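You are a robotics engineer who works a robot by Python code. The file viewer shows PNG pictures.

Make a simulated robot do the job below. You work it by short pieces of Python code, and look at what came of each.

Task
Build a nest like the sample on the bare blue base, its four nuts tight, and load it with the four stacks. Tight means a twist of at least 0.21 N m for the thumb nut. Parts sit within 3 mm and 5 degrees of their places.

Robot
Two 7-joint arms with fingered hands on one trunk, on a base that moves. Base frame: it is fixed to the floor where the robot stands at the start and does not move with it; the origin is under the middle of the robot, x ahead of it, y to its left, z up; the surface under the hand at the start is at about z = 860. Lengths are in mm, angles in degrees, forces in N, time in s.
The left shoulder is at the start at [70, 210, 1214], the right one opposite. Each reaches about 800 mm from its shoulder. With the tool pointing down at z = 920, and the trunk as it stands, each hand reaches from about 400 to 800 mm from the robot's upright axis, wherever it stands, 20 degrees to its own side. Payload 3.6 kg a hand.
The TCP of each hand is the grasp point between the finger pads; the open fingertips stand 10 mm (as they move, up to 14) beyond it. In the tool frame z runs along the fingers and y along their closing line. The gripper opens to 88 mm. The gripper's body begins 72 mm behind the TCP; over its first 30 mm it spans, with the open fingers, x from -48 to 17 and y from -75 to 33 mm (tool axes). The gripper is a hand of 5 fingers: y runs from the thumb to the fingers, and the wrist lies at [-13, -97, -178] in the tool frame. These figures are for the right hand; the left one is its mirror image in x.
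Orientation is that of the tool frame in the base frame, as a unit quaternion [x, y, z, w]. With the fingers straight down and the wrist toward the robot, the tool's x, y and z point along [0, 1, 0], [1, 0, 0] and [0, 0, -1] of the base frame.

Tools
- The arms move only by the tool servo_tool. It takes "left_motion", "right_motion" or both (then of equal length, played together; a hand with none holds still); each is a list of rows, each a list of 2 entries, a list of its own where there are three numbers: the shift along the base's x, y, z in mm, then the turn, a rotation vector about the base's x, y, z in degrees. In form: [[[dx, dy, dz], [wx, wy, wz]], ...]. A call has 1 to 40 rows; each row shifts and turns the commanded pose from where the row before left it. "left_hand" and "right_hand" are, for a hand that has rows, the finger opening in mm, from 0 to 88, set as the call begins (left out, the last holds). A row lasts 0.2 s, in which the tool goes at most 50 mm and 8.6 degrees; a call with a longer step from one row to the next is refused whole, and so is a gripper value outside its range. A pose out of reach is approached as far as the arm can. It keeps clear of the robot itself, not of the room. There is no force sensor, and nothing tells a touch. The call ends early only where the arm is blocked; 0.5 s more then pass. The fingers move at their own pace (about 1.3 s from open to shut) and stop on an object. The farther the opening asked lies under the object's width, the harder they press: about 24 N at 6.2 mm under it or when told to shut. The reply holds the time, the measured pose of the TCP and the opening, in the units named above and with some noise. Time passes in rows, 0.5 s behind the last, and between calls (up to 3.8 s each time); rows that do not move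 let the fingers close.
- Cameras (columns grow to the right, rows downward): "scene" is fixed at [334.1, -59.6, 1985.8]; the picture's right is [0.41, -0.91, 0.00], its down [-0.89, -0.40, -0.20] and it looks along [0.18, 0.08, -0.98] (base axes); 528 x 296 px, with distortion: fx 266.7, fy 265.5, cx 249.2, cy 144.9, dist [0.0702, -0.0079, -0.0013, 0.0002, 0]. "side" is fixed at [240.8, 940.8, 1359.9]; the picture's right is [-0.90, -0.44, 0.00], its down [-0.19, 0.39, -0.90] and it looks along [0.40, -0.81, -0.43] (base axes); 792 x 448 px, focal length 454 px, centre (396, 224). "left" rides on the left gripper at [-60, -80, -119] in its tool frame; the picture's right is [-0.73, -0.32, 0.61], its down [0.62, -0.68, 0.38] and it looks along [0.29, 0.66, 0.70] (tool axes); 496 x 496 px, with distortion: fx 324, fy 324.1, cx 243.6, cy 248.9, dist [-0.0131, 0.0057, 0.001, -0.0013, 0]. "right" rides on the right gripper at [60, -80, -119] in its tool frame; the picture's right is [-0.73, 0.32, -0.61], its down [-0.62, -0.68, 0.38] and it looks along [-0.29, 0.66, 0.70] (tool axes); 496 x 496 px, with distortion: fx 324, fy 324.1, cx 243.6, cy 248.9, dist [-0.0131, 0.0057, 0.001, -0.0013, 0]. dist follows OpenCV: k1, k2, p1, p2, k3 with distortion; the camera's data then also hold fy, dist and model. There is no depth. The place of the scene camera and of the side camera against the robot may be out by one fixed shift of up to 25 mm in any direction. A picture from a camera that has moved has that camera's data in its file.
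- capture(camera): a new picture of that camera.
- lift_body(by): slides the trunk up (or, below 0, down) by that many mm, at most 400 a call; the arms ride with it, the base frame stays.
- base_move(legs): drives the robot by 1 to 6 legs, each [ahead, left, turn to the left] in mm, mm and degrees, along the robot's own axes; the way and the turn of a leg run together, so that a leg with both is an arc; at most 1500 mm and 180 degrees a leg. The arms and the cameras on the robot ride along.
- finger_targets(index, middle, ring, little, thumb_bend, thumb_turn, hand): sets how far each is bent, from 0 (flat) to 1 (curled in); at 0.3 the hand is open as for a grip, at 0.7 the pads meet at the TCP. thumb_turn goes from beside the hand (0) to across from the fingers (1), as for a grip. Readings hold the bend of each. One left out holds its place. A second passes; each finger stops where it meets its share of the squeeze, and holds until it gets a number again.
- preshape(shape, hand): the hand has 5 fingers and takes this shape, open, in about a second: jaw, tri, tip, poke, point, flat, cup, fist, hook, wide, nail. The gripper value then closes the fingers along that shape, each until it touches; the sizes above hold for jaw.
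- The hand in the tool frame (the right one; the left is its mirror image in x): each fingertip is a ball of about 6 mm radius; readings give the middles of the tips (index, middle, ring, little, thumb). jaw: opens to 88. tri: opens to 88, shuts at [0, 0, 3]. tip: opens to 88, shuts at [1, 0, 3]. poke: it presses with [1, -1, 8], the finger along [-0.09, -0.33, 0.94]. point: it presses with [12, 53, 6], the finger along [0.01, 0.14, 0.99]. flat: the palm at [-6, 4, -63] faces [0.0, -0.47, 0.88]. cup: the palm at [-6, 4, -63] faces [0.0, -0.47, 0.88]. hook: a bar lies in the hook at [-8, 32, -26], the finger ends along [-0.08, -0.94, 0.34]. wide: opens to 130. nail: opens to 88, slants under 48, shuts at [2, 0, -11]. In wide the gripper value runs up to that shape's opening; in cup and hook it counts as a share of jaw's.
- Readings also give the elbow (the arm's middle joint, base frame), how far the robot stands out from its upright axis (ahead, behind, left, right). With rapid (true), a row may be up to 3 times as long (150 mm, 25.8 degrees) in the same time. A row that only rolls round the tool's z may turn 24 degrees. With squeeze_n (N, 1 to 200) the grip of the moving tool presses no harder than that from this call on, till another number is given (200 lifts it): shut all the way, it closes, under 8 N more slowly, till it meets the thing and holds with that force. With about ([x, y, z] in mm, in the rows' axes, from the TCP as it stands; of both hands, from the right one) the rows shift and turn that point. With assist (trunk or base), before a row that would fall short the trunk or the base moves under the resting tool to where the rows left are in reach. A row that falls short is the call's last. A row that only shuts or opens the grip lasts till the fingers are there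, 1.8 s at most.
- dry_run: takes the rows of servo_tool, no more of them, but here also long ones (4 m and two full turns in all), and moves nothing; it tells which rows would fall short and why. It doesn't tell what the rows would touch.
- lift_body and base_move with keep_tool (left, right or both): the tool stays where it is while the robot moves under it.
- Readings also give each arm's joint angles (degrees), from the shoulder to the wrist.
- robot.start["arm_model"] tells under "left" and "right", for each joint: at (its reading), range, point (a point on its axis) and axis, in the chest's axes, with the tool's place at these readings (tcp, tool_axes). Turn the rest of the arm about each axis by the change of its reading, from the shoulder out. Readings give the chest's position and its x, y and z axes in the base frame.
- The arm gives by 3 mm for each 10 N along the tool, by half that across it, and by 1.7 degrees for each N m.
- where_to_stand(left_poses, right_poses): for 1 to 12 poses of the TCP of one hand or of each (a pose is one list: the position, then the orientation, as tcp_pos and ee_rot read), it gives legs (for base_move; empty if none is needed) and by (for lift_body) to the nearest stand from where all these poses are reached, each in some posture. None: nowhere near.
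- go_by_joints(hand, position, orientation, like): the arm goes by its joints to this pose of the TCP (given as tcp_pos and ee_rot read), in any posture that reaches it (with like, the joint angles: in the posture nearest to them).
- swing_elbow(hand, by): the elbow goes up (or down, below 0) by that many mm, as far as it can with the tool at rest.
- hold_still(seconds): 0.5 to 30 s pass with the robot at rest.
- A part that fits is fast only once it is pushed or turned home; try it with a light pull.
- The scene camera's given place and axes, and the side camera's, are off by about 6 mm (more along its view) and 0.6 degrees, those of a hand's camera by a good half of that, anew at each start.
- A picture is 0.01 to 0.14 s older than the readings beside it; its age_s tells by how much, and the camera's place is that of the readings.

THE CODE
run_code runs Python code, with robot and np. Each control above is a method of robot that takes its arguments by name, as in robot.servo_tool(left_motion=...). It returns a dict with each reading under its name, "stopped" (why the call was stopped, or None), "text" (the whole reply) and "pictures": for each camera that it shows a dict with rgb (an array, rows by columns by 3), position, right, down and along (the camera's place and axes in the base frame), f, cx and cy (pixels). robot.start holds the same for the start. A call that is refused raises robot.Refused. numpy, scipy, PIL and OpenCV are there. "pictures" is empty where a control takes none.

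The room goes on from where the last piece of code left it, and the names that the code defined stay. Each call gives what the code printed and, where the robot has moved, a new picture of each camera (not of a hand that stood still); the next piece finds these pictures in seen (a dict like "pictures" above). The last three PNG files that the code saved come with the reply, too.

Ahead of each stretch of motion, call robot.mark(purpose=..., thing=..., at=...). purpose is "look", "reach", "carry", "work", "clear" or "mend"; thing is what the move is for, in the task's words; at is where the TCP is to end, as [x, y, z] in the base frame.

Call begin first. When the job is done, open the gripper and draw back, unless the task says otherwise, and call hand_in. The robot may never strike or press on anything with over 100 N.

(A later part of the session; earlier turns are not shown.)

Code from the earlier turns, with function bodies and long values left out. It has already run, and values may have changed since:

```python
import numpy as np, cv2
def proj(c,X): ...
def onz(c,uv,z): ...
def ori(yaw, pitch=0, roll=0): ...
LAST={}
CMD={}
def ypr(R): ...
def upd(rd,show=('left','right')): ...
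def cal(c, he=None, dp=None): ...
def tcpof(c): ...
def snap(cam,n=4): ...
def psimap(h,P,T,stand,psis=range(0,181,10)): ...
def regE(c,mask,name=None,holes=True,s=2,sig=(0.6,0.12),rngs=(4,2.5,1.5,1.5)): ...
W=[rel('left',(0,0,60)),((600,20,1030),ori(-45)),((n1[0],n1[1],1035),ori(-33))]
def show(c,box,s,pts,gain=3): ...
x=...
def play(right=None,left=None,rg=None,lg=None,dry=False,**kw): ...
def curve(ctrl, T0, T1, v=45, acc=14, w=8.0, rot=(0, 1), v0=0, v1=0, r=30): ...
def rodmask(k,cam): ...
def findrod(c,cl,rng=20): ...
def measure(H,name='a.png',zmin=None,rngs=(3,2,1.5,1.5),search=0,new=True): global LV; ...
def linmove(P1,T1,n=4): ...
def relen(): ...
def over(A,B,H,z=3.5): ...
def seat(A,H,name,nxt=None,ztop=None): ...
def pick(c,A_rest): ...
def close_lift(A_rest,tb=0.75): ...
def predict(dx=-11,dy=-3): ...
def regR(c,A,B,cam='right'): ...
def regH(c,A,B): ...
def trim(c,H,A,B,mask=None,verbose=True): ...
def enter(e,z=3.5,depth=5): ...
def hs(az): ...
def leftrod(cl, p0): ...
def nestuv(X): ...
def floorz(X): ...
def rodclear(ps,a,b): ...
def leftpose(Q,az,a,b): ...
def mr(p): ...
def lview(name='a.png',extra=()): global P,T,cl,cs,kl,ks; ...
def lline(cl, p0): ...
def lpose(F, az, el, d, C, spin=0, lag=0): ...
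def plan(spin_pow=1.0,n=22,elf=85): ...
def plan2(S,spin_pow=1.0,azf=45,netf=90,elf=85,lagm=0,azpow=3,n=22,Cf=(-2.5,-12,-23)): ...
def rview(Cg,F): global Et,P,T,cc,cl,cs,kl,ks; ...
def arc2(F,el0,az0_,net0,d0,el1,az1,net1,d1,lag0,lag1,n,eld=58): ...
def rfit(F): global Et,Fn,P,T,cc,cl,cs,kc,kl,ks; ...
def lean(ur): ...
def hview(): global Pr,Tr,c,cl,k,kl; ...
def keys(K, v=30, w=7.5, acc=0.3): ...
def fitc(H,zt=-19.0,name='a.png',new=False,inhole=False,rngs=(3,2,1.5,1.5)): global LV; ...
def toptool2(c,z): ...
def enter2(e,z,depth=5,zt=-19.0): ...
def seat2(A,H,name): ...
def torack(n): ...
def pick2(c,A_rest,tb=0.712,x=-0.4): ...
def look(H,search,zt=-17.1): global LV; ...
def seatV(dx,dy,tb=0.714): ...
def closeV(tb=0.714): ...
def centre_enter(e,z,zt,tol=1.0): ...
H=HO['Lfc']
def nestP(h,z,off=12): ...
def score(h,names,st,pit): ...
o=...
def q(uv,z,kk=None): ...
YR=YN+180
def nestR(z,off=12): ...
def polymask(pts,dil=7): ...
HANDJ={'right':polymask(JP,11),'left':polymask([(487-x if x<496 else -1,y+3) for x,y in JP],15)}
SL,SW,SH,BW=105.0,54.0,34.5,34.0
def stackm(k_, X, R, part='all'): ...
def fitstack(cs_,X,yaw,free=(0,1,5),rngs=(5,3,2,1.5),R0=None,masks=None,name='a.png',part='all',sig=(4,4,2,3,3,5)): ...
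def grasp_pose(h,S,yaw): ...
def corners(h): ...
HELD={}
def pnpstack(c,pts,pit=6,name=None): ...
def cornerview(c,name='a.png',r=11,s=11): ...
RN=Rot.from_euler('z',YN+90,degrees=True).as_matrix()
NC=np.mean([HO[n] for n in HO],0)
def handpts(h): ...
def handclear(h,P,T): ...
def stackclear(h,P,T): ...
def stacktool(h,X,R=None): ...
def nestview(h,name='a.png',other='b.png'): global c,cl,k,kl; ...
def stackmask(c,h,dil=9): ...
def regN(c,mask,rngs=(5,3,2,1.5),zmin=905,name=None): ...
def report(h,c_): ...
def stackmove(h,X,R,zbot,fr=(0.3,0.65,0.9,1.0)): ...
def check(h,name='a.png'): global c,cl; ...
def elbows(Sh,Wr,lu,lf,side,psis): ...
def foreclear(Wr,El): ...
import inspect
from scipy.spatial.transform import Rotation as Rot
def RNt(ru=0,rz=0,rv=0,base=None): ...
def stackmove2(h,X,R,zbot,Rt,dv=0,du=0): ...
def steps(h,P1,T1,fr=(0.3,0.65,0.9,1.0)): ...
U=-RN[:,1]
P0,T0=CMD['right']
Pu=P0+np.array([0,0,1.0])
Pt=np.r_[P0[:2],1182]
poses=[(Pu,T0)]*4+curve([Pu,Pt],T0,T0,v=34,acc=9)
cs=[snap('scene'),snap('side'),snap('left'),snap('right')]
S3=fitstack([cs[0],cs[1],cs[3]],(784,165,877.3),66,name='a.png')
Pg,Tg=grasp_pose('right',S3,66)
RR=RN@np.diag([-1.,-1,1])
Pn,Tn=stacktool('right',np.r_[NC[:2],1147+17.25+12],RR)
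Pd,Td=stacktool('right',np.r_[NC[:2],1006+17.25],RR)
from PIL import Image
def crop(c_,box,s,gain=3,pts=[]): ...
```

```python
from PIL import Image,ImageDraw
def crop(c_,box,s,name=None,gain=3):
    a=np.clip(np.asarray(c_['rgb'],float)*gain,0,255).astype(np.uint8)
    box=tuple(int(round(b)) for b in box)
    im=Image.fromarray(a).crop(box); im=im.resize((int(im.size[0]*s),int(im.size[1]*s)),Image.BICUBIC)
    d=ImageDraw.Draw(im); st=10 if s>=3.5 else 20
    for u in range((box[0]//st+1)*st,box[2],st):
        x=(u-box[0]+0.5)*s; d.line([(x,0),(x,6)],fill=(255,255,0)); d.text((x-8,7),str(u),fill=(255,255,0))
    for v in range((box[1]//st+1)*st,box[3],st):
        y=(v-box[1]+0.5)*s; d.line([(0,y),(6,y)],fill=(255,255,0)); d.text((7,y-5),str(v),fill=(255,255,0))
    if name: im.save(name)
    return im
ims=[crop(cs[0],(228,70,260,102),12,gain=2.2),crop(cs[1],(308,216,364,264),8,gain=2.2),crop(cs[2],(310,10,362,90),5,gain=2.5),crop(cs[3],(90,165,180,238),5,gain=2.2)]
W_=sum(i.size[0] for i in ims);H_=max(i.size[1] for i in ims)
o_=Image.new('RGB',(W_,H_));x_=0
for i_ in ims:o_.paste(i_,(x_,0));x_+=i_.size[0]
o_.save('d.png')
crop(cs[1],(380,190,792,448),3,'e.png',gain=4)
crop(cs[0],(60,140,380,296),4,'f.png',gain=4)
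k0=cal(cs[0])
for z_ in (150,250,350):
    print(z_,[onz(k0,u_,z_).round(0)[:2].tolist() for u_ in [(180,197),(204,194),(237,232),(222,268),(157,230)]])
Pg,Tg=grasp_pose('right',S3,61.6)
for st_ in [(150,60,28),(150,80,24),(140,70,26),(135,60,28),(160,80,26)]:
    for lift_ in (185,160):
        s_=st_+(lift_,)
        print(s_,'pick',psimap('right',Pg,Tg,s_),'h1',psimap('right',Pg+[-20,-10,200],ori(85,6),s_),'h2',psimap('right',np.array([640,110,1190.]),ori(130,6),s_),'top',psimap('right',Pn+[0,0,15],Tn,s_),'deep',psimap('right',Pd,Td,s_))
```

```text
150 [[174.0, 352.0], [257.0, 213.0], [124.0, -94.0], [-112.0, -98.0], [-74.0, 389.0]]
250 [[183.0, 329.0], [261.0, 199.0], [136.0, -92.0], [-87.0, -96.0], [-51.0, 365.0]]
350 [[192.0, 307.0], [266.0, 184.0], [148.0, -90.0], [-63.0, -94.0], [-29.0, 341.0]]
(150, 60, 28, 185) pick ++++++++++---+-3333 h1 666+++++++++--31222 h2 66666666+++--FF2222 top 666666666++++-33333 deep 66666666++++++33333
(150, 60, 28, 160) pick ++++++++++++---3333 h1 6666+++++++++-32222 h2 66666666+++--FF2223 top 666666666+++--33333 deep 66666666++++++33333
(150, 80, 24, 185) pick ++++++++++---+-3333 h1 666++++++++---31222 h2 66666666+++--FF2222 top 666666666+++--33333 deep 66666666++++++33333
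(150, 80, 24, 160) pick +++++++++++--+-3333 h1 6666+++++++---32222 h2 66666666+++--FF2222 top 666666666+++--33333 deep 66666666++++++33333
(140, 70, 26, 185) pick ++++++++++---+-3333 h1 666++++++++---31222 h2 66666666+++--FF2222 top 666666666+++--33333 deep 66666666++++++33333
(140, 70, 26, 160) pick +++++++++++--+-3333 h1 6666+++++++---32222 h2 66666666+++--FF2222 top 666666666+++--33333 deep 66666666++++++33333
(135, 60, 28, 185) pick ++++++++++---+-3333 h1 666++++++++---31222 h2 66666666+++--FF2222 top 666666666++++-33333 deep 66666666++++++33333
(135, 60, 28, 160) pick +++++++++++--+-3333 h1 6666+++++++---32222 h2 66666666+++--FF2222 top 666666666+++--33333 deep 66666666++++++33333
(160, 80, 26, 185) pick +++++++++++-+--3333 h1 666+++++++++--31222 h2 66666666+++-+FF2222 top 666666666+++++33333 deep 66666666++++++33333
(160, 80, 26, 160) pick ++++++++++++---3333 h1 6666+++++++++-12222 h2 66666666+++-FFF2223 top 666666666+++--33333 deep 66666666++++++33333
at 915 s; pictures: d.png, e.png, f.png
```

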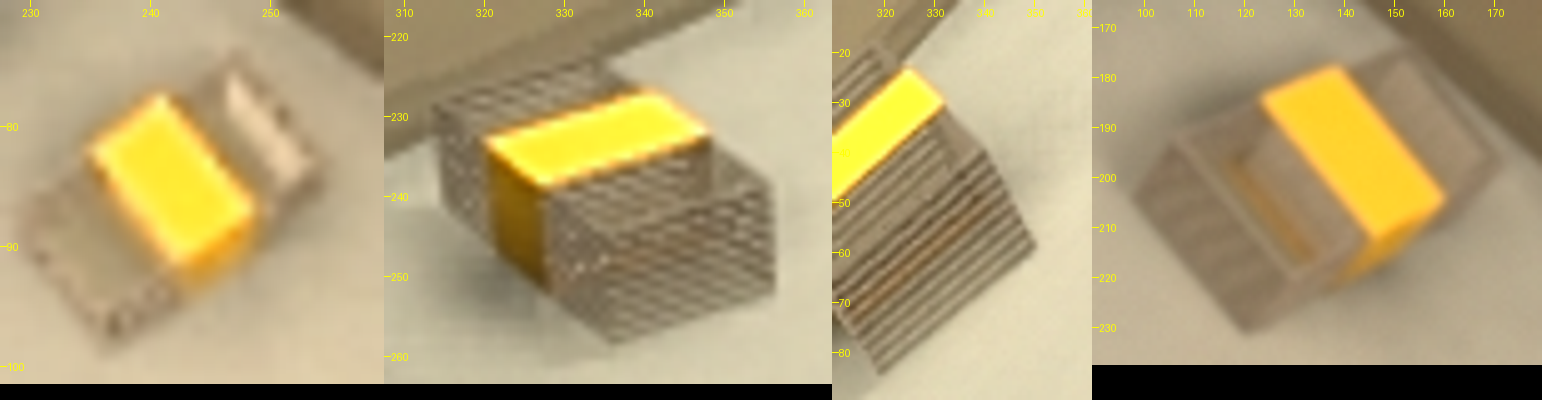

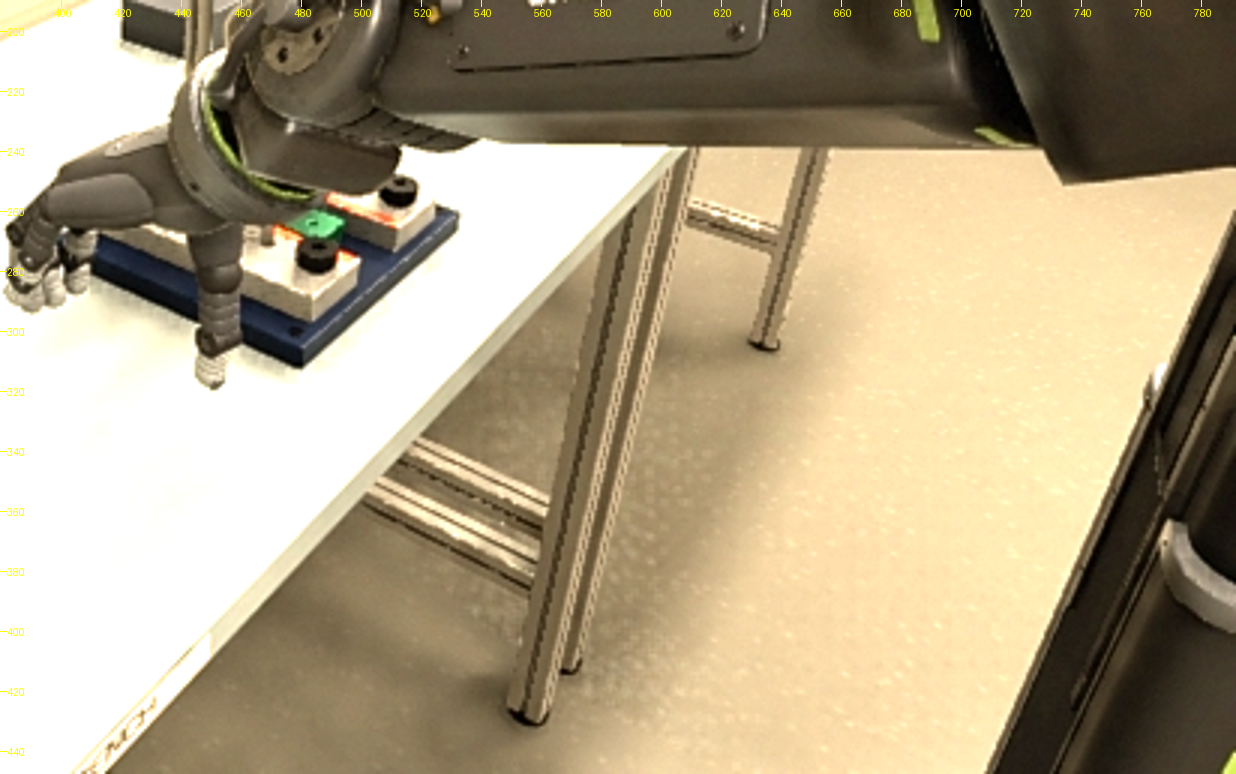

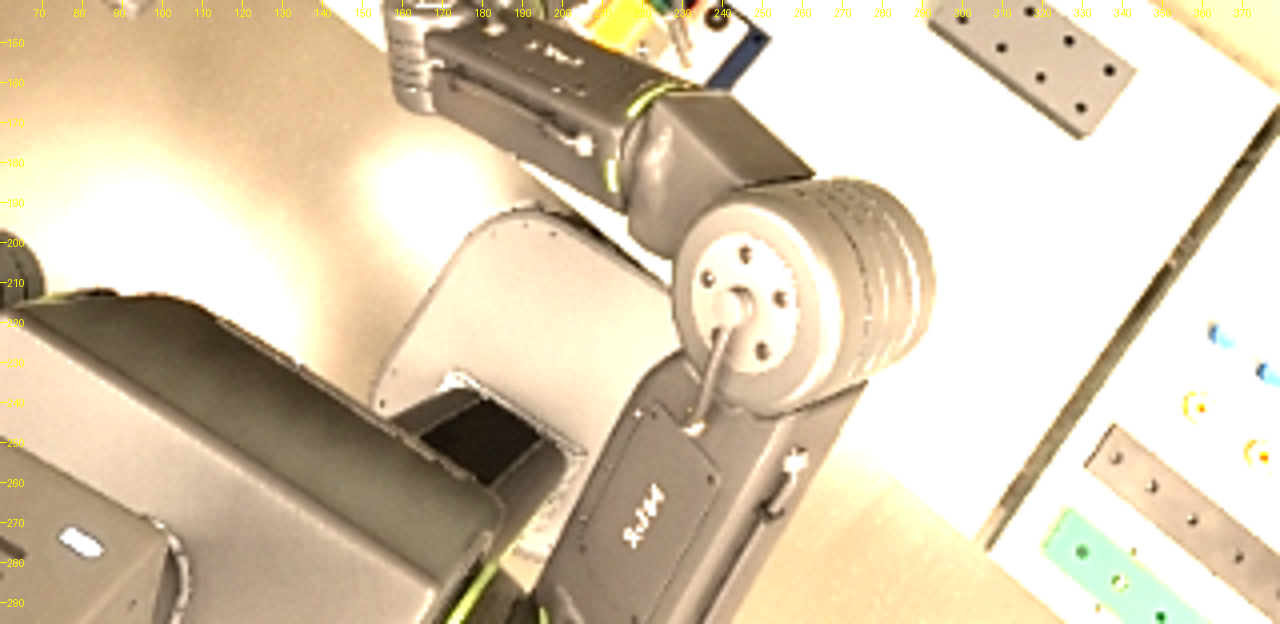

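```python
k1=cal(cs[1]); leg=onz(k1,(556,428),0); print(leg)
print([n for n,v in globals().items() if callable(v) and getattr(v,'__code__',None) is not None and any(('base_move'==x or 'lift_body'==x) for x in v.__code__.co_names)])
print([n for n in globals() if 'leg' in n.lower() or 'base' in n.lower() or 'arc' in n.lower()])
def plat(st_,p):
    a=np.radians(st_[2]); d=np.array(p[:2])-st_[:2]; q=np.array([d[0]*np.cos(a)+d[1]*np.sin(a),-d[0]*np.sin(a)+d[1]*np.cos(a)])
    return q.round(0),np.linalg.norm(np.maximum(np.abs(q)-[270,270],0)).round(0)
for f in np.linspace(0,1,5):
    st_=np.array([20.3,148.6,-6.8])*(1-f)+f*np.array([150,90,24]); print(st_,plat(st_,leg))
def q4(T): return Rot.from_matrix(T).as_quat().tolist()
r_=robot.where_to_stand(right_poses=[list(map(float,Pg))+q4(Tg),list(map(float,Pn))+q4(Tn),list(map(float,Pd))+q4(Td)])
print(r_['text'])
```

```text
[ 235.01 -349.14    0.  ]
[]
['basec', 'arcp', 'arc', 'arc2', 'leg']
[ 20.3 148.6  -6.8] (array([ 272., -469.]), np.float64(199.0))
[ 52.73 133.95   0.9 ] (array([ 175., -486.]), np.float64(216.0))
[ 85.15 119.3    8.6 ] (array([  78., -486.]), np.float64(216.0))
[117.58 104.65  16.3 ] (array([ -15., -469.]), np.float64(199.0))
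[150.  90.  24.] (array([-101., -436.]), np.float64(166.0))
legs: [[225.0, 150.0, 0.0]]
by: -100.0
at 915 s; pictures: scene, side
```

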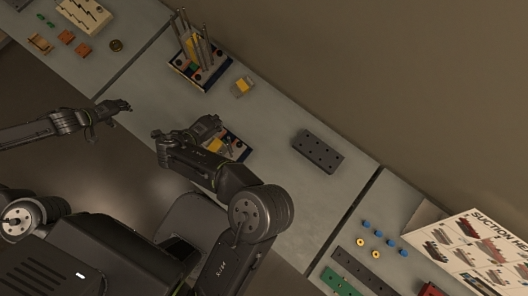

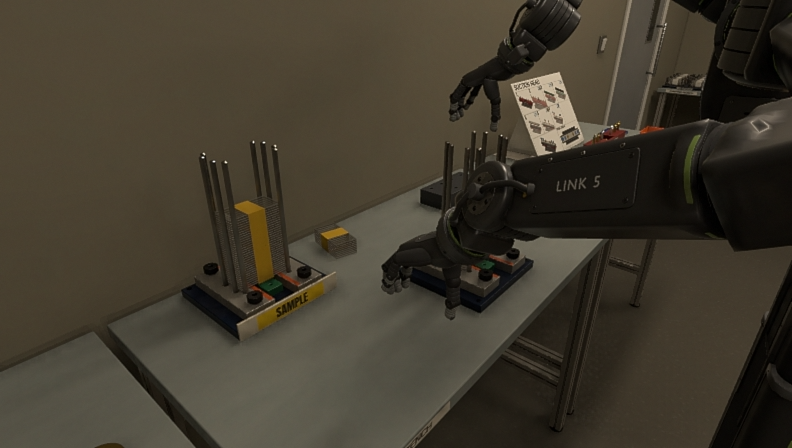

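```python
tgt=np.array([152.,80.]); th=31.5; h0=-6.8
d_=tgt-[20.3,148.6]; a_=np.radians(h0+th/2); sc=np.sin(np.radians(th/2))/np.radians(th/2)
lg_=[float((d_[0]*np.cos(a_)+d_[1]*np.sin(a_))/sc),float((-d_[0]*np.sin(a_)+d_[1]*np.cos(a_))/sc),th]
print(lg_)
robot.mark(purpose='reach',thing='fourth stack',at=[float(x) for x in Pg])
rd=robot.lift_body(by=48); print(rd['stopped'],rd['right_tcp_pos'])
rd=robot.base_move(legs=[lg_]); print(rd['text'])
upd(rd)
for h in ('left','right'):
    CMD[h]=(np.array(rd[h+'_tcp_pos'],float),Rot.from_quat(rd[h+'_ee_rot']).as_matrix()) if isinstance(CMD[h],tuple) else [np.array(rd[h+'_tcp_pos'],float),Rot.from_quat(rd[h+'_ee_rot']).as_matrix()]
    print(CMD[h][0],ypr(CMD[h][1]))
```

```text
[120.94160887882009, -89.37500160350615, 31.5]
None [484.2, 142.2, 1230.0]
time: 918.3
left_tcp_pos: [321.2, 581.5, 1078.0]
left_ee_rot: [0.616, 0.787, 0.029, 0.023]
left_finger_gap: 67.8
left_shape: jaw
left_bend: [0.39, 0.39, 0.39, 0.42, 0.4, 0.99]
left_fingertips: [[-5.2, 39.7, 3.9], [8.6, 40.0, 3.0], [23.4, 39.7, 0.1], [34.4, 38.9, -10.8], [0.1, -39.8, 2.8]]
left_joint angles: [94.2, 104.8, -126.0, 127.7, 43.6, -28.1, 35.0]
left_elbow: [-49.3, 551.0, 1375.8]
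right_tcp_pos: [546.9, 318.2, 1232.3]
right_ee_rot: [0.577, 0.816, 0.033, 0.028]
right_finger_gap: 67.1
right_shape: jaw
right_bend: [0.39, 0.39, 0.39, 0.42, 0.4, 0.98]
right_fingertips: [[5.1, 39.7, 3.3], [-9.1, 39.5, 2.9], [-23.5, 40.0, 1.6], [-35.0, 38.4, -10.5], [-0.9, -40.7, 1.7]]
right_joint angles: [122.0, 3.7, -118.2, 113.0, 70.0, -71.4, 119.0]
right_elbow: [540.3, 33.8, 1550.3]
trunk travel left (down, up): [-935.0, 5.0]
robot x, y, heading: [149.2, 76.4, 24.7]
stands out: [521.0, 267.0, 584.0, 274.0]
chest position: [146.8, 82.2, 1399.2]
chest axes: [[0.9096, 0.4154, -0.001], [-0.4154, 0.9096, -0.0025], [-0.0001, 0.0027, 1.0]]
t=918.3 left pos [ 321.2  581.5 1078. ] ypr [13.9   4.24 -0.03] gap 67.8 err [-108.8  101.5   48. ] rot [-0.04 -0.24 31.9 ]
t=918.3 right pos [ 546.9  318.2 1232.3] ypr [19.45  4.94 -0.44] gap 67.1 err [ 61.7 181.5  50.3] rot [ 0.08  0.2  31.48]
[ 321.2  581.5 1078. ] [13.9   4.24 -0.03]
[ 546.9  318.2 1232.3] [19.45  4.94 -0.44]
at 918 s; pictures: scene, right, left, side
```

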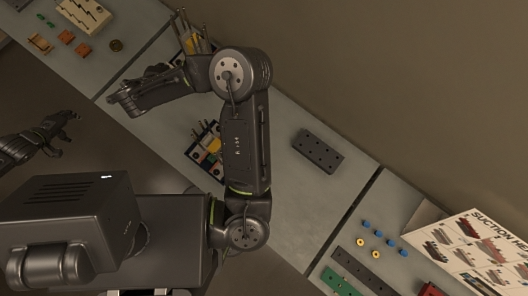

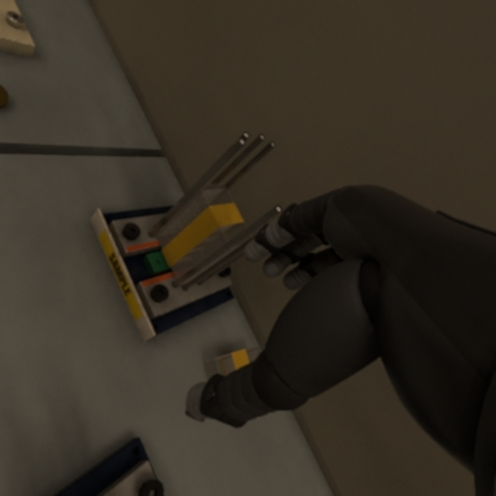

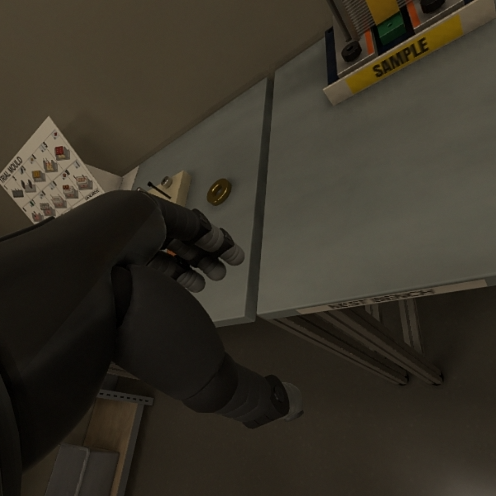

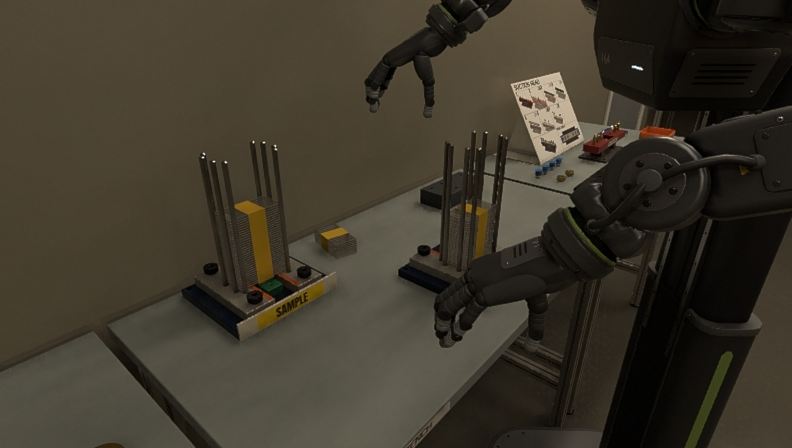

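```python
Q0,U0=CMD['right']
hR=Pg+np.array([0,0,85.])
pr=curve([Q0,np.array([715,200,1175.]),np.r_[hR[:2],1060],hR],U0,Tg,v=42,acc=10,rot=(0.05,0.8),r=55)
print(len(pr),np.array([np.r_[p,ypr(t)[0]] for p,t in pr]).round(0))
print(play(right=pr+[(hR-[0,0,d],Tg) for d in (40,70,86)],dry=True))
print([round(float(handclear('right',p,t)[0])) for p,t in pr])
for u_ in [(255,78),(232,55),(300,108)]: 
    w_=onz(k0,u_,860); print(w_.round(0),(w_-np.r_[NC[:2],860])@U)
```

```text
15 [[ 552.  315. 1231.   19.]
 [ 564.  306. 1226.   20.]
 [ 584.  292. 1220.   23.]
 [ 611.  273. 1210.   27.]
 [ 642.  251. 1200.   32.]
 [ 673.  230. 1189.   37.]
 [ 702.  210. 1174.   42.]
 [ 727.  194. 1149.   47.]
 [ 747.  183. 1117.   52.]
 [ 764.  174. 1083.   57.]
 [ 774.  169. 1046.   62.]
 [ 778.  167. 1012.   62.]
 [ 778.  167.  987.   62.]
 [ 778.  167.  971.   62.]
 [ 778.  167.  964.   62.]]
every row is in reach
right fingertips at the last pose, as now bent (base frame): [[794.0, 203.0, 878.0], [806.0, 197.0, 878.0], [819.0, 189.0, 880.0], [827.0, 181.0, 892.0], [760.0, 130.0, 871.0]]
[132, 124, 113, 107, 108, 120, 136, 127, 123, 129, 138, 142, 142, 142, 142]
[856. 127. 860.] 368.8218595652346
[916. 270. 860.] 391.2969616789456
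[ 807. -115.  860.] 381.3752674493532
at 918 s; pictures: scene, side
```

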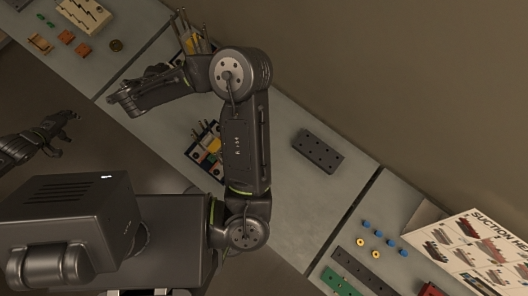

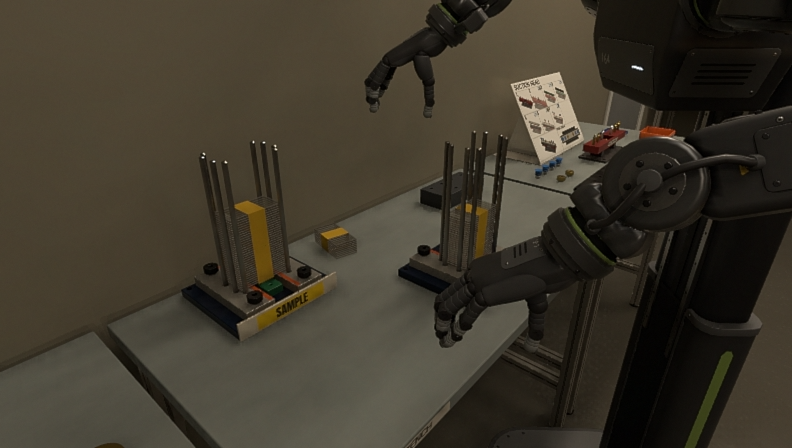

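```python
robot.mark(purpose='reach',thing='fourth stack',at=[float(x) for x in Pg])
rd=play(right=pr,rg=72)
c=snap('right')
regE(c,HANDJ['right'],sig=(2,0.2))
S3b=fitstack([c],S3[0],61.6,name='a.png')
off=tcpof(c)[0]-CMD['right'][0]; print(off,ypr(tcpof(c)[1]))
print(LAST['rd']['right_joint angles'],LAST['rd']['right_elbow'],LAST['rd']['chest position'])
```

```text
t=921.7 right pos [777.9 164.7 962.7] ypr [61.39  5.95  0.33] gap 70.3 err [-0.2 -2.  -1.8] rot [ 0.11  0.32 -0.21]
code68:17: RuntimeWarning: invalid value encountered in cast
  E,nr,ok=edges(k,F,W[0],W[1],rng); q=np.clip(E.round().astype(int),0,495); ok&=front
  regE dp [0. 0. 0. 0. 0. 0.] n 0 med nan
  stack [789.5 161.1 877.3] yaw 62.46 tilt [0. 0.] [75] med 0.30
[ 0.48 -2.53 -1.98] [61.41  5.89  0.38]
[71.1, 36.9, -111.7, 67.5, 97.5, -11.0, -11.4] [587.0, -131.0, 1303.5] [150.4, 81.5, 1398.5]
at 922 s; pictures: scene, right, side, a.png
```

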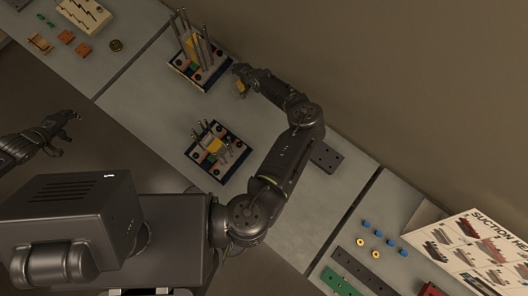

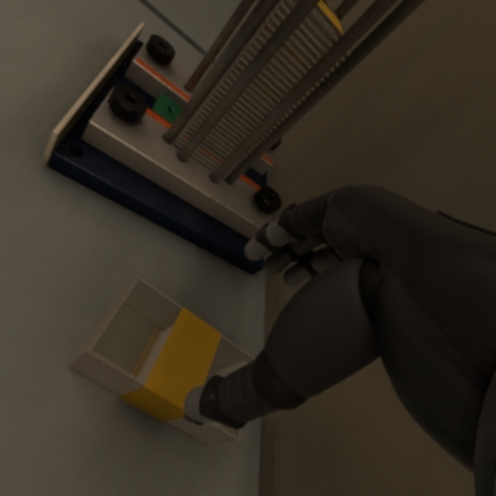

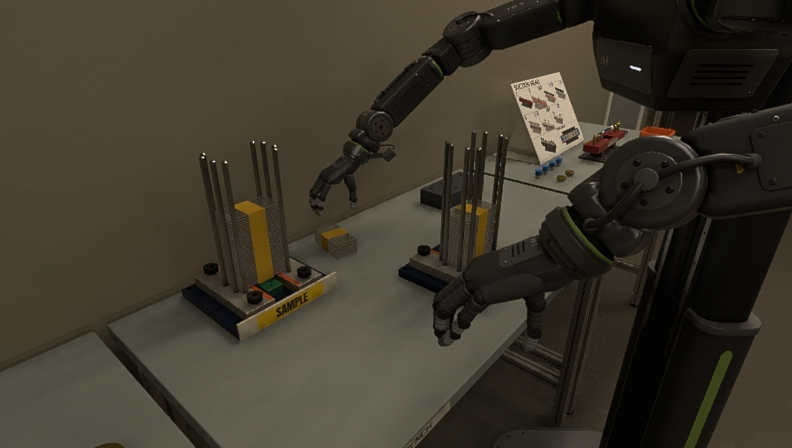

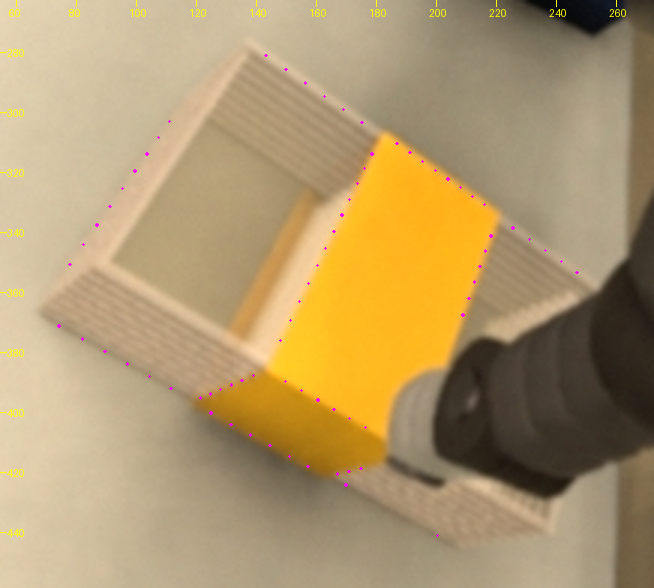

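```python
Pg,Tg=grasp_pose('right',S3b,62.4)
pr=curve([CMD['right'][0],Pg-off],CMD['right'][1],Tg,v=22,acc=7)
rd=play(right=pr)
print(Pg,LAST['rd']['right_joint angles'],LAST['rd']['right_elbow'])
```

```text
t=923.4 right pos [778.2 168.1 879.5] ypr [62.43  5.67 -0.02] gap 70.3 err [-0.7 -0.9 -2. ] rot [-0.3   0.13  0.03]
[779.34 166.45 879.5 ] [50.5, 25.9, -84.2, 42.7, 112.7, -19.0, -51.4] [545.6, -88.5, 1216.4]
at 923 s; pictures: scene, right, side
```

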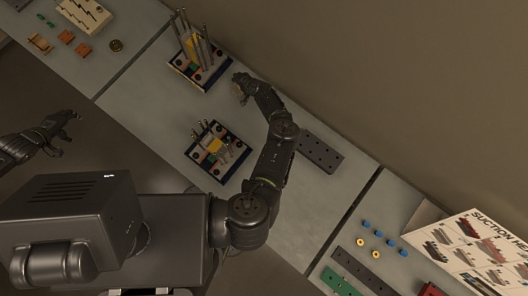

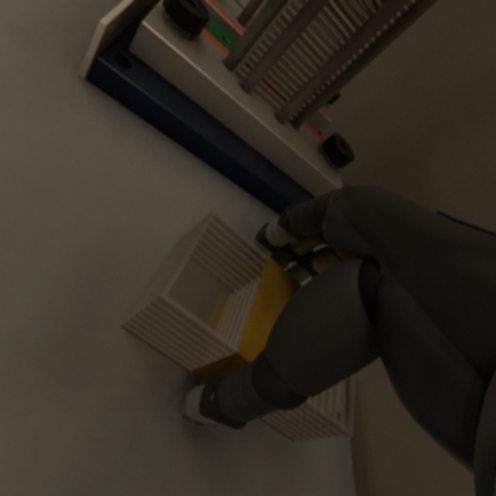

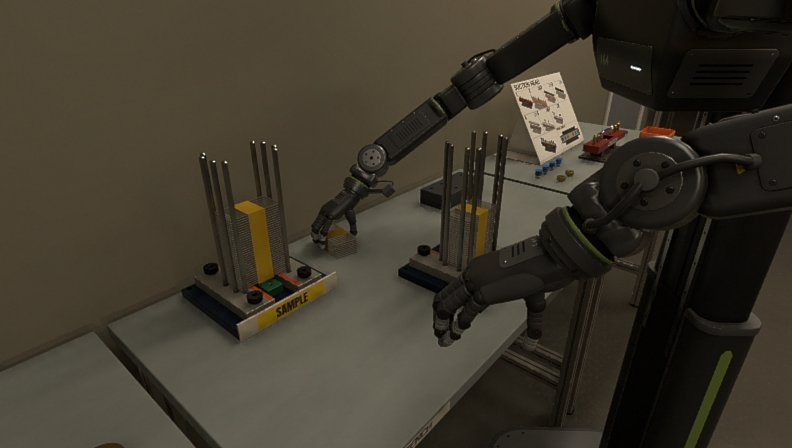

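```python
PR,TR=CMD['right']
robot.mark(purpose='carry',thing='fourth stack',at=[470.,120.,1024.])
rd=play(right=[(PR+np.array([0,0,d]),TR) for d in [0,0,0,0,0,3,10,19,25]],rg=0,squeeze_n=15)
c=snap('right')
print(LAST['rd']['right_fingertips'])
cornerview(c,'a.png'); show(c,(105,195,365,470),4,[],3).save('b.png')
```

```text
t=926.3 right pos [780.5 168.6 904.7] ypr [62.44  6.09  0.2 ] gap 47.5 err [ 1.6 -0.4 -1.8] rot [0.17 0.13 0.04]
[[4.7, 30.3, 3.2], [-9.2, 30.2, 3.2], [-23.7, 30.0, 0.5], [-35.8, 29.6, -11.0], [1.5, -32.2, 3.7]]
Traceback (most recent call last):
  File "code406", line 6, in <module>
    cornerview(c,'a.png'); show(c,(105,195,365,470),4,[],3).save('b.png')
    ~~~~~~~~~~^^^^^^^^^^^
  File "code362", line 5, in cornerview
    u=proj(k_,P+T@(p_+R_@np.array(CN[n]))); q_=np.clip(u.round().astype(int),r,495-r); im=show(c,(q_[0]-r,q_[1]-r,q_[0]+r,q_[1]+r),s,[u],gain=3); ImageDraw.Draw(im).text((4,2*r*s-14),n+' %.1f %.1f'%tuple(u),fill=(255,0,0)); W_.paste(im,((2*r*s+8)*(i%5),(2*r*s+8)*(i//5)))
                         ~~~~~~~~^^^^^^^
ValueError: setting an array element with a sequence. The requested array has an inhomogeneous shape after 1 dimensions. The detected shape was (3,) + inhomogeneous part.
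at 926 s; pictures: scene, right, side
```

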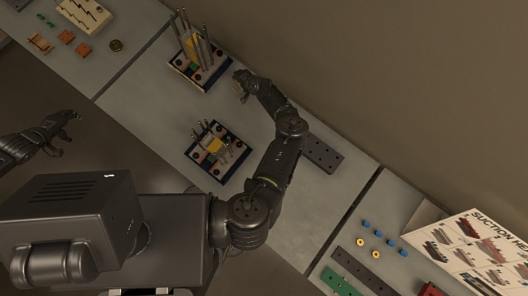

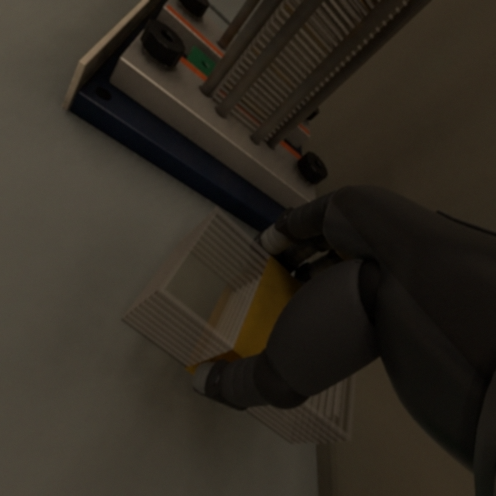

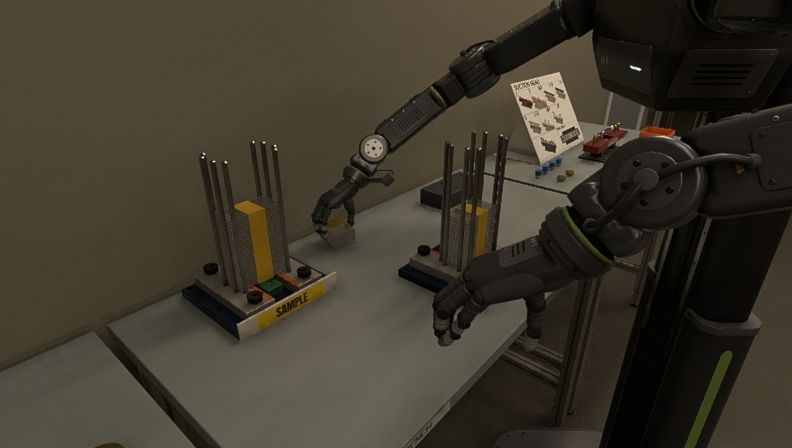

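```python
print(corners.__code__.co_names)
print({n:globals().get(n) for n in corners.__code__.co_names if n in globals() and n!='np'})
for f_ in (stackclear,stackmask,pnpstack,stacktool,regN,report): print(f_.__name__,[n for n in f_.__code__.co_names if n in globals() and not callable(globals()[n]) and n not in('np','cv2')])
show(c,(105,195,365,470),4,[],3).save('b.png')
```

```text
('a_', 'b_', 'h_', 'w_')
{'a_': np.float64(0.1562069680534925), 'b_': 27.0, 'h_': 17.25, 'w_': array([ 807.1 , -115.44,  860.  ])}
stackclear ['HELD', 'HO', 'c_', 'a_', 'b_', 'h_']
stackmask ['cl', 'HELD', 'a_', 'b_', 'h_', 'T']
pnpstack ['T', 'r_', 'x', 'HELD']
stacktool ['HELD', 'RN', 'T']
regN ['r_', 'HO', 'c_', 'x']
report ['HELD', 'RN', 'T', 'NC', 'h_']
at 926 s; pictures: b.png
```

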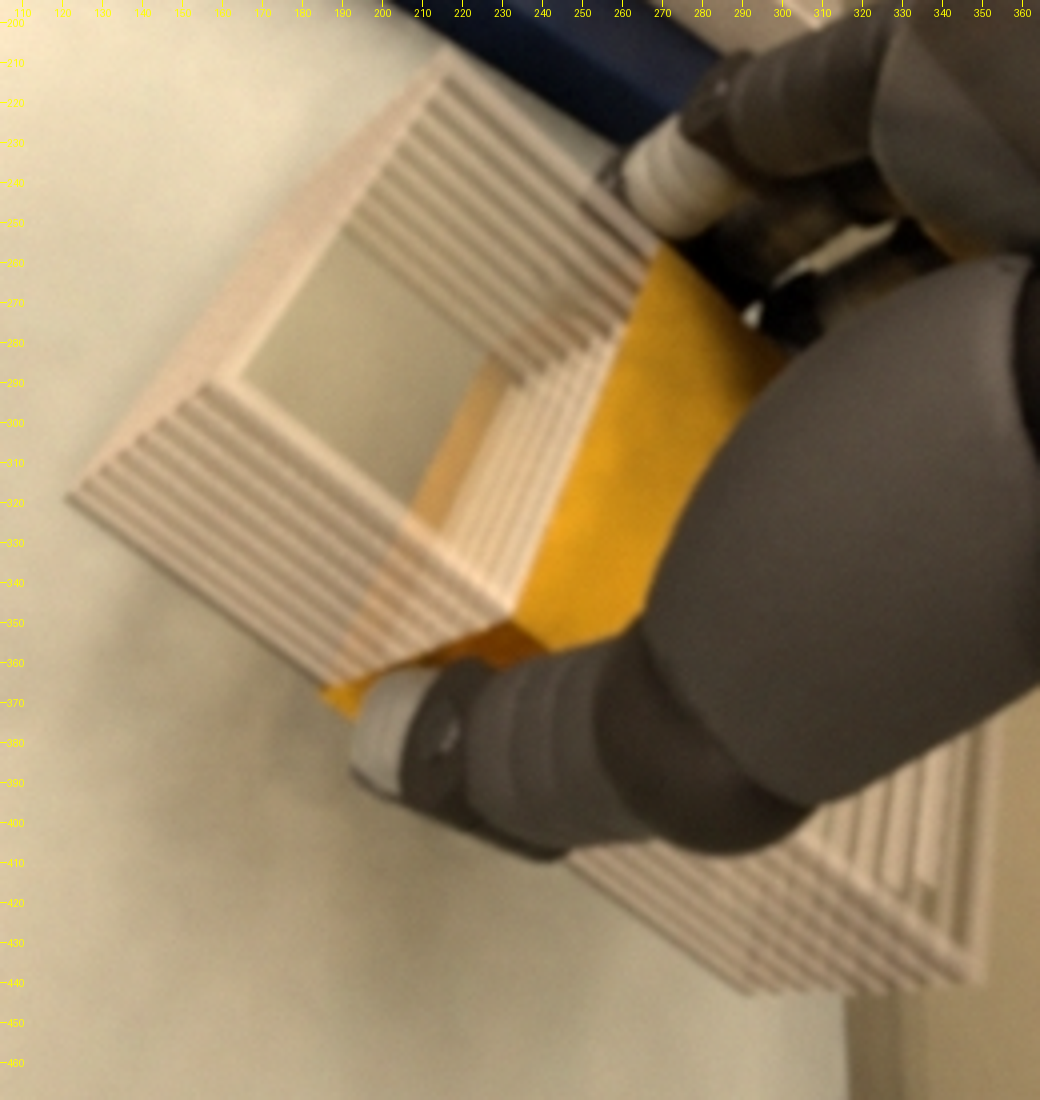

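```python
a_=52.5
kk=cal(c); Pc,Tc=tcpof(c); p_h,R_h=HELD['right']
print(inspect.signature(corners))
for wv in (17,17.5,18,18.5,19,19.5):
    w_=wv; CN=corners('right') if len(inspect.signature(corners).parameters) else corners()
    print(wv,{n:proj(kk,Pc+Tc@(p_h+R_h@np.array(CN[n]))).round(1).tolist() for n in ('nTf','fTt','bTf','bTt','bBt')})
```

```text
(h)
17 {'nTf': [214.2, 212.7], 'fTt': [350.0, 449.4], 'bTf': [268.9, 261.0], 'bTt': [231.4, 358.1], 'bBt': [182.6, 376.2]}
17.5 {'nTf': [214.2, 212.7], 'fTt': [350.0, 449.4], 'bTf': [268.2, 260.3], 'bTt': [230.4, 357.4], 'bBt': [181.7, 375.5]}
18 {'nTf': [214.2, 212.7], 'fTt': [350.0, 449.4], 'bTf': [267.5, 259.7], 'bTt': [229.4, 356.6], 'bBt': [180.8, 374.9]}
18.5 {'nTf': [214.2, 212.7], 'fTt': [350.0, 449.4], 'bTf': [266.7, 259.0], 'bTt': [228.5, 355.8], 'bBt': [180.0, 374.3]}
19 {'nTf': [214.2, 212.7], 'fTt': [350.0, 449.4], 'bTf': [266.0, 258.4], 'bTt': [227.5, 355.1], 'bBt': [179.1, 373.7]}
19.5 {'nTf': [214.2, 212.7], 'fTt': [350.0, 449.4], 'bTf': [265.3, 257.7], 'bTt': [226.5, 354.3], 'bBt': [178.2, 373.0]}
at 926 s; pictures: none, as the robot has not moved
```

```python
w_=17.0
pnpstack(c,dict(nTf=(216.5,204.5),nTt=(156.8,287.0),nBt=(119.8,318.3),bTf=(270.3,254.0),bTt=(233.0,347.8),bBt=(183.5,367.5),fTt=(351.5,441.5),fBt=(291.5,444.0)))
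cornerview(c,'a.png')
for ru in (-0.8,0,0.8):
    Pd,Td=stacktool('right',np.r_[NC[:2],1006+17.25],RNt(ru,-0.1,base=RR))
    print(ru,Pd.round(1),ypr(Td),handclear('right',Pd,Td),stackclear('right',Pd,Td))
RtR=RNt(0.7,-0.1,base=RR)
Pn,Tn=stacktool('right',np.r_[NC[:2],1147+17.25+12],RtR)
off=np.array([0.3,-1.0,-1.5]); E=Pn-off
Q0,U0=CMD['right']
pr=curve([Q0,Q0+np.array([-25,-5,110.]),np.array([640,130,1200.]),np.r_[E[:2],1198],E],U0,Tn,v=32,acc=9,w=7.5,rot=(0.15,0.88),r=50)
HP=handpts('right')
def wallu(p,t): return float((((p+HP[:,:3]@t.T)-np.r_[NC[:2],0])@U+HP[:,3]).max())
for p,t in pr: print(p.round(0),round(float(ypr(t)[0])),round(float(handclear('right',p+off,t)[0])),round(float(stackclear('right',p+off,t))),round(wallu(p,t)),psimap('right',p,t,(149,78,24.7,183)))
print(play(right=pr+[(E-[0,0,d],Tn) for d in (40,80,120,156)],dry=True))
```

```text
in tool [-10.    -1.64  -0.35] rot [-1.6   0.25 -2.83] res 0.83 0.49 | world [788.8 160.8 905.1] yaw 59.58 tilt [-0.86 -1.33]
-0.8 [ 472.6  121.2 1023.2] [168.43   4.45   1.09] (np.float64(1.8), 'Lfc', [-40.0, -28.0, -95.0]) 1.2
0 [ 472.6  121.2 1023.1] [168.43   4.41   0.29] (np.float64(3.1), 'Lfc', [-40.0, -28.0, -95.0]) 1.4
0.8 [ 472.6  121.2 1022.9] [168.43   4.37  -0.5 ] (np.float64(4.4), 'Lfc', [-40.0, -28.0, -95.0]) 1.2
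[778. 169. 911.] 62 143 201 337 +++++++++++--+-3333
[775. 168. 923.] 62 141 199 335 ++++++++++++-+-3331
[771. 167. 942.] 62 137 195 331 ++++++++++++++-3332
[765. 166. 966.] 62 132 189 326 +++++++++++++--3322
[759. 165. 990.] 66 132 183 318 +++++++++++++-33122
[ 750.  163. 1014.] 73 139 176 323 +++++++++++++-33222
[ 740.  160. 1037.] 80 140 170 328 66+++++++++++-33222
[ 728.  156. 1058.] 88 142 160 331 666+++++++++--31222
[ 715.  152. 1080.] 95 148 146 332 6666+++++++---32222
[ 702.  148. 1101.] 102 154 130 333 66666++++++---12222
[ 688.  144. 1122.] 110 136 116 333 666666+++++---12222
[ 675.  141. 1143.] 117 120 103 331 6666666++++---22222
[ 662.  137. 1164.] 124 108 93 328 6666666++++---22222
[ 645.  133. 1182.] 132 96 83 320 66666666+++--F22222
[ 623.  130. 1194.] 139 81 76 305 666666666+++-F22222
[ 599.  128. 1199.] 146 66 65 286 666666666+++-F22222
[ 574.  127. 1199.] 153 51 49 264 666666666+++--22222
[ 549.  126. 1199.] 161 40 33 240 6666666666++--33333
[ 523.  125. 1199.] 168 42 29 215 6666666666++--33333
[ 498.  123. 1197.] 168 44 26 191 666666666+++--33333
[ 480.  123. 1191.] 168 36 20 173 666666666+++--33333
[ 473.  122. 1182.] 168 29 13 166 666666666+++++33333
[ 472.  122. 1177.] 168 25 8 166 666666666+++++33333
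every row is in reach
right fingertips at the last pose, as now bent (base frame): [[443.0, 122.0, 1019.0], [446.0, 136.0, 1019.0], [449.0, 150.0, 1022.0], [452.0, 162.0, 1033.0], [504.0, 114.0, 1015.0]]
at 926 s; pictures: scene, side, a.png
```

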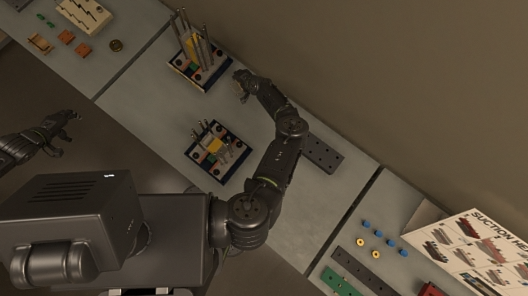

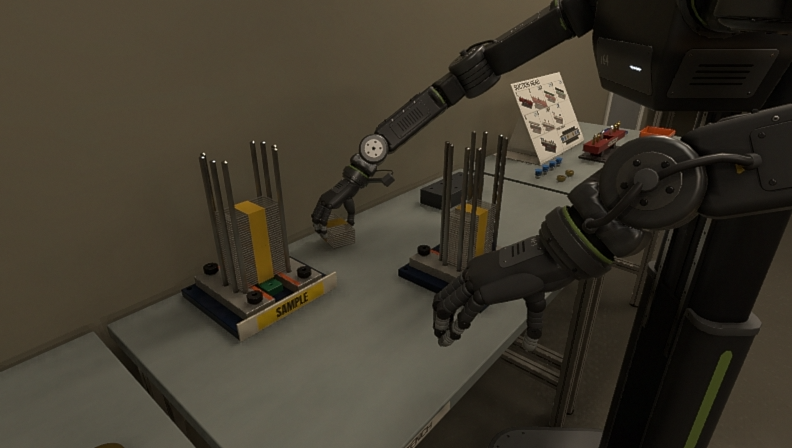

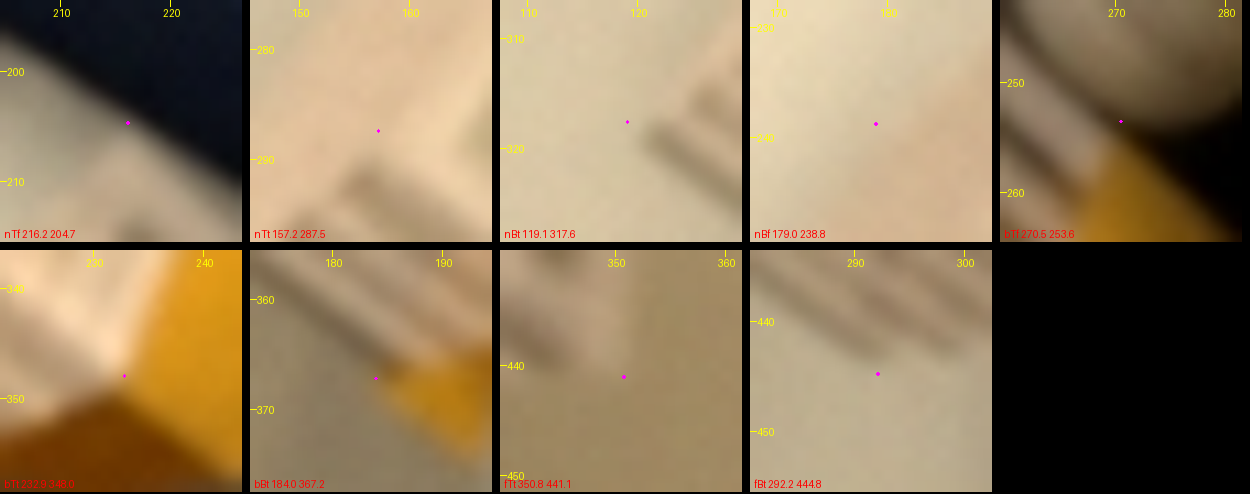

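```python
rd=play(right=pr)
c=snap('right')
regN(c,HANDJ['right']|stackmask(c,'right'))
X,R=report('right',c)
cornerview(c,'a.png'); show(c,(105,195,365,470),4,[],3).save('b.png')
print(LAST['rd']['right_joint angles'],LAST['rd']['right_elbow'])
```

```text
t=931.4 right pos [ 473.4  121.5 1178.4] ypr [168.3    4.33  -0.13] gap 47.1 err [ 1.1 -0.7  0.9] rot [-0.28  0.01 -0.13]
  regN [-0.55 -1.9   3.24  0.04 -0.14 -0.14] 219 med 0.49
  stack vs pocket: v -1.21  u 0.69  bottom over rod tops 16.5  rot(v,-u,z) [-0.16 -0.56 -0.42]
[96.3, 47.3, -106.9, 120.9, 129.6, -67.4, -84.0] [589.8, -175.5, 1413.7]
at 931 s; pictures: scene, right, side, a.png, b.png
```

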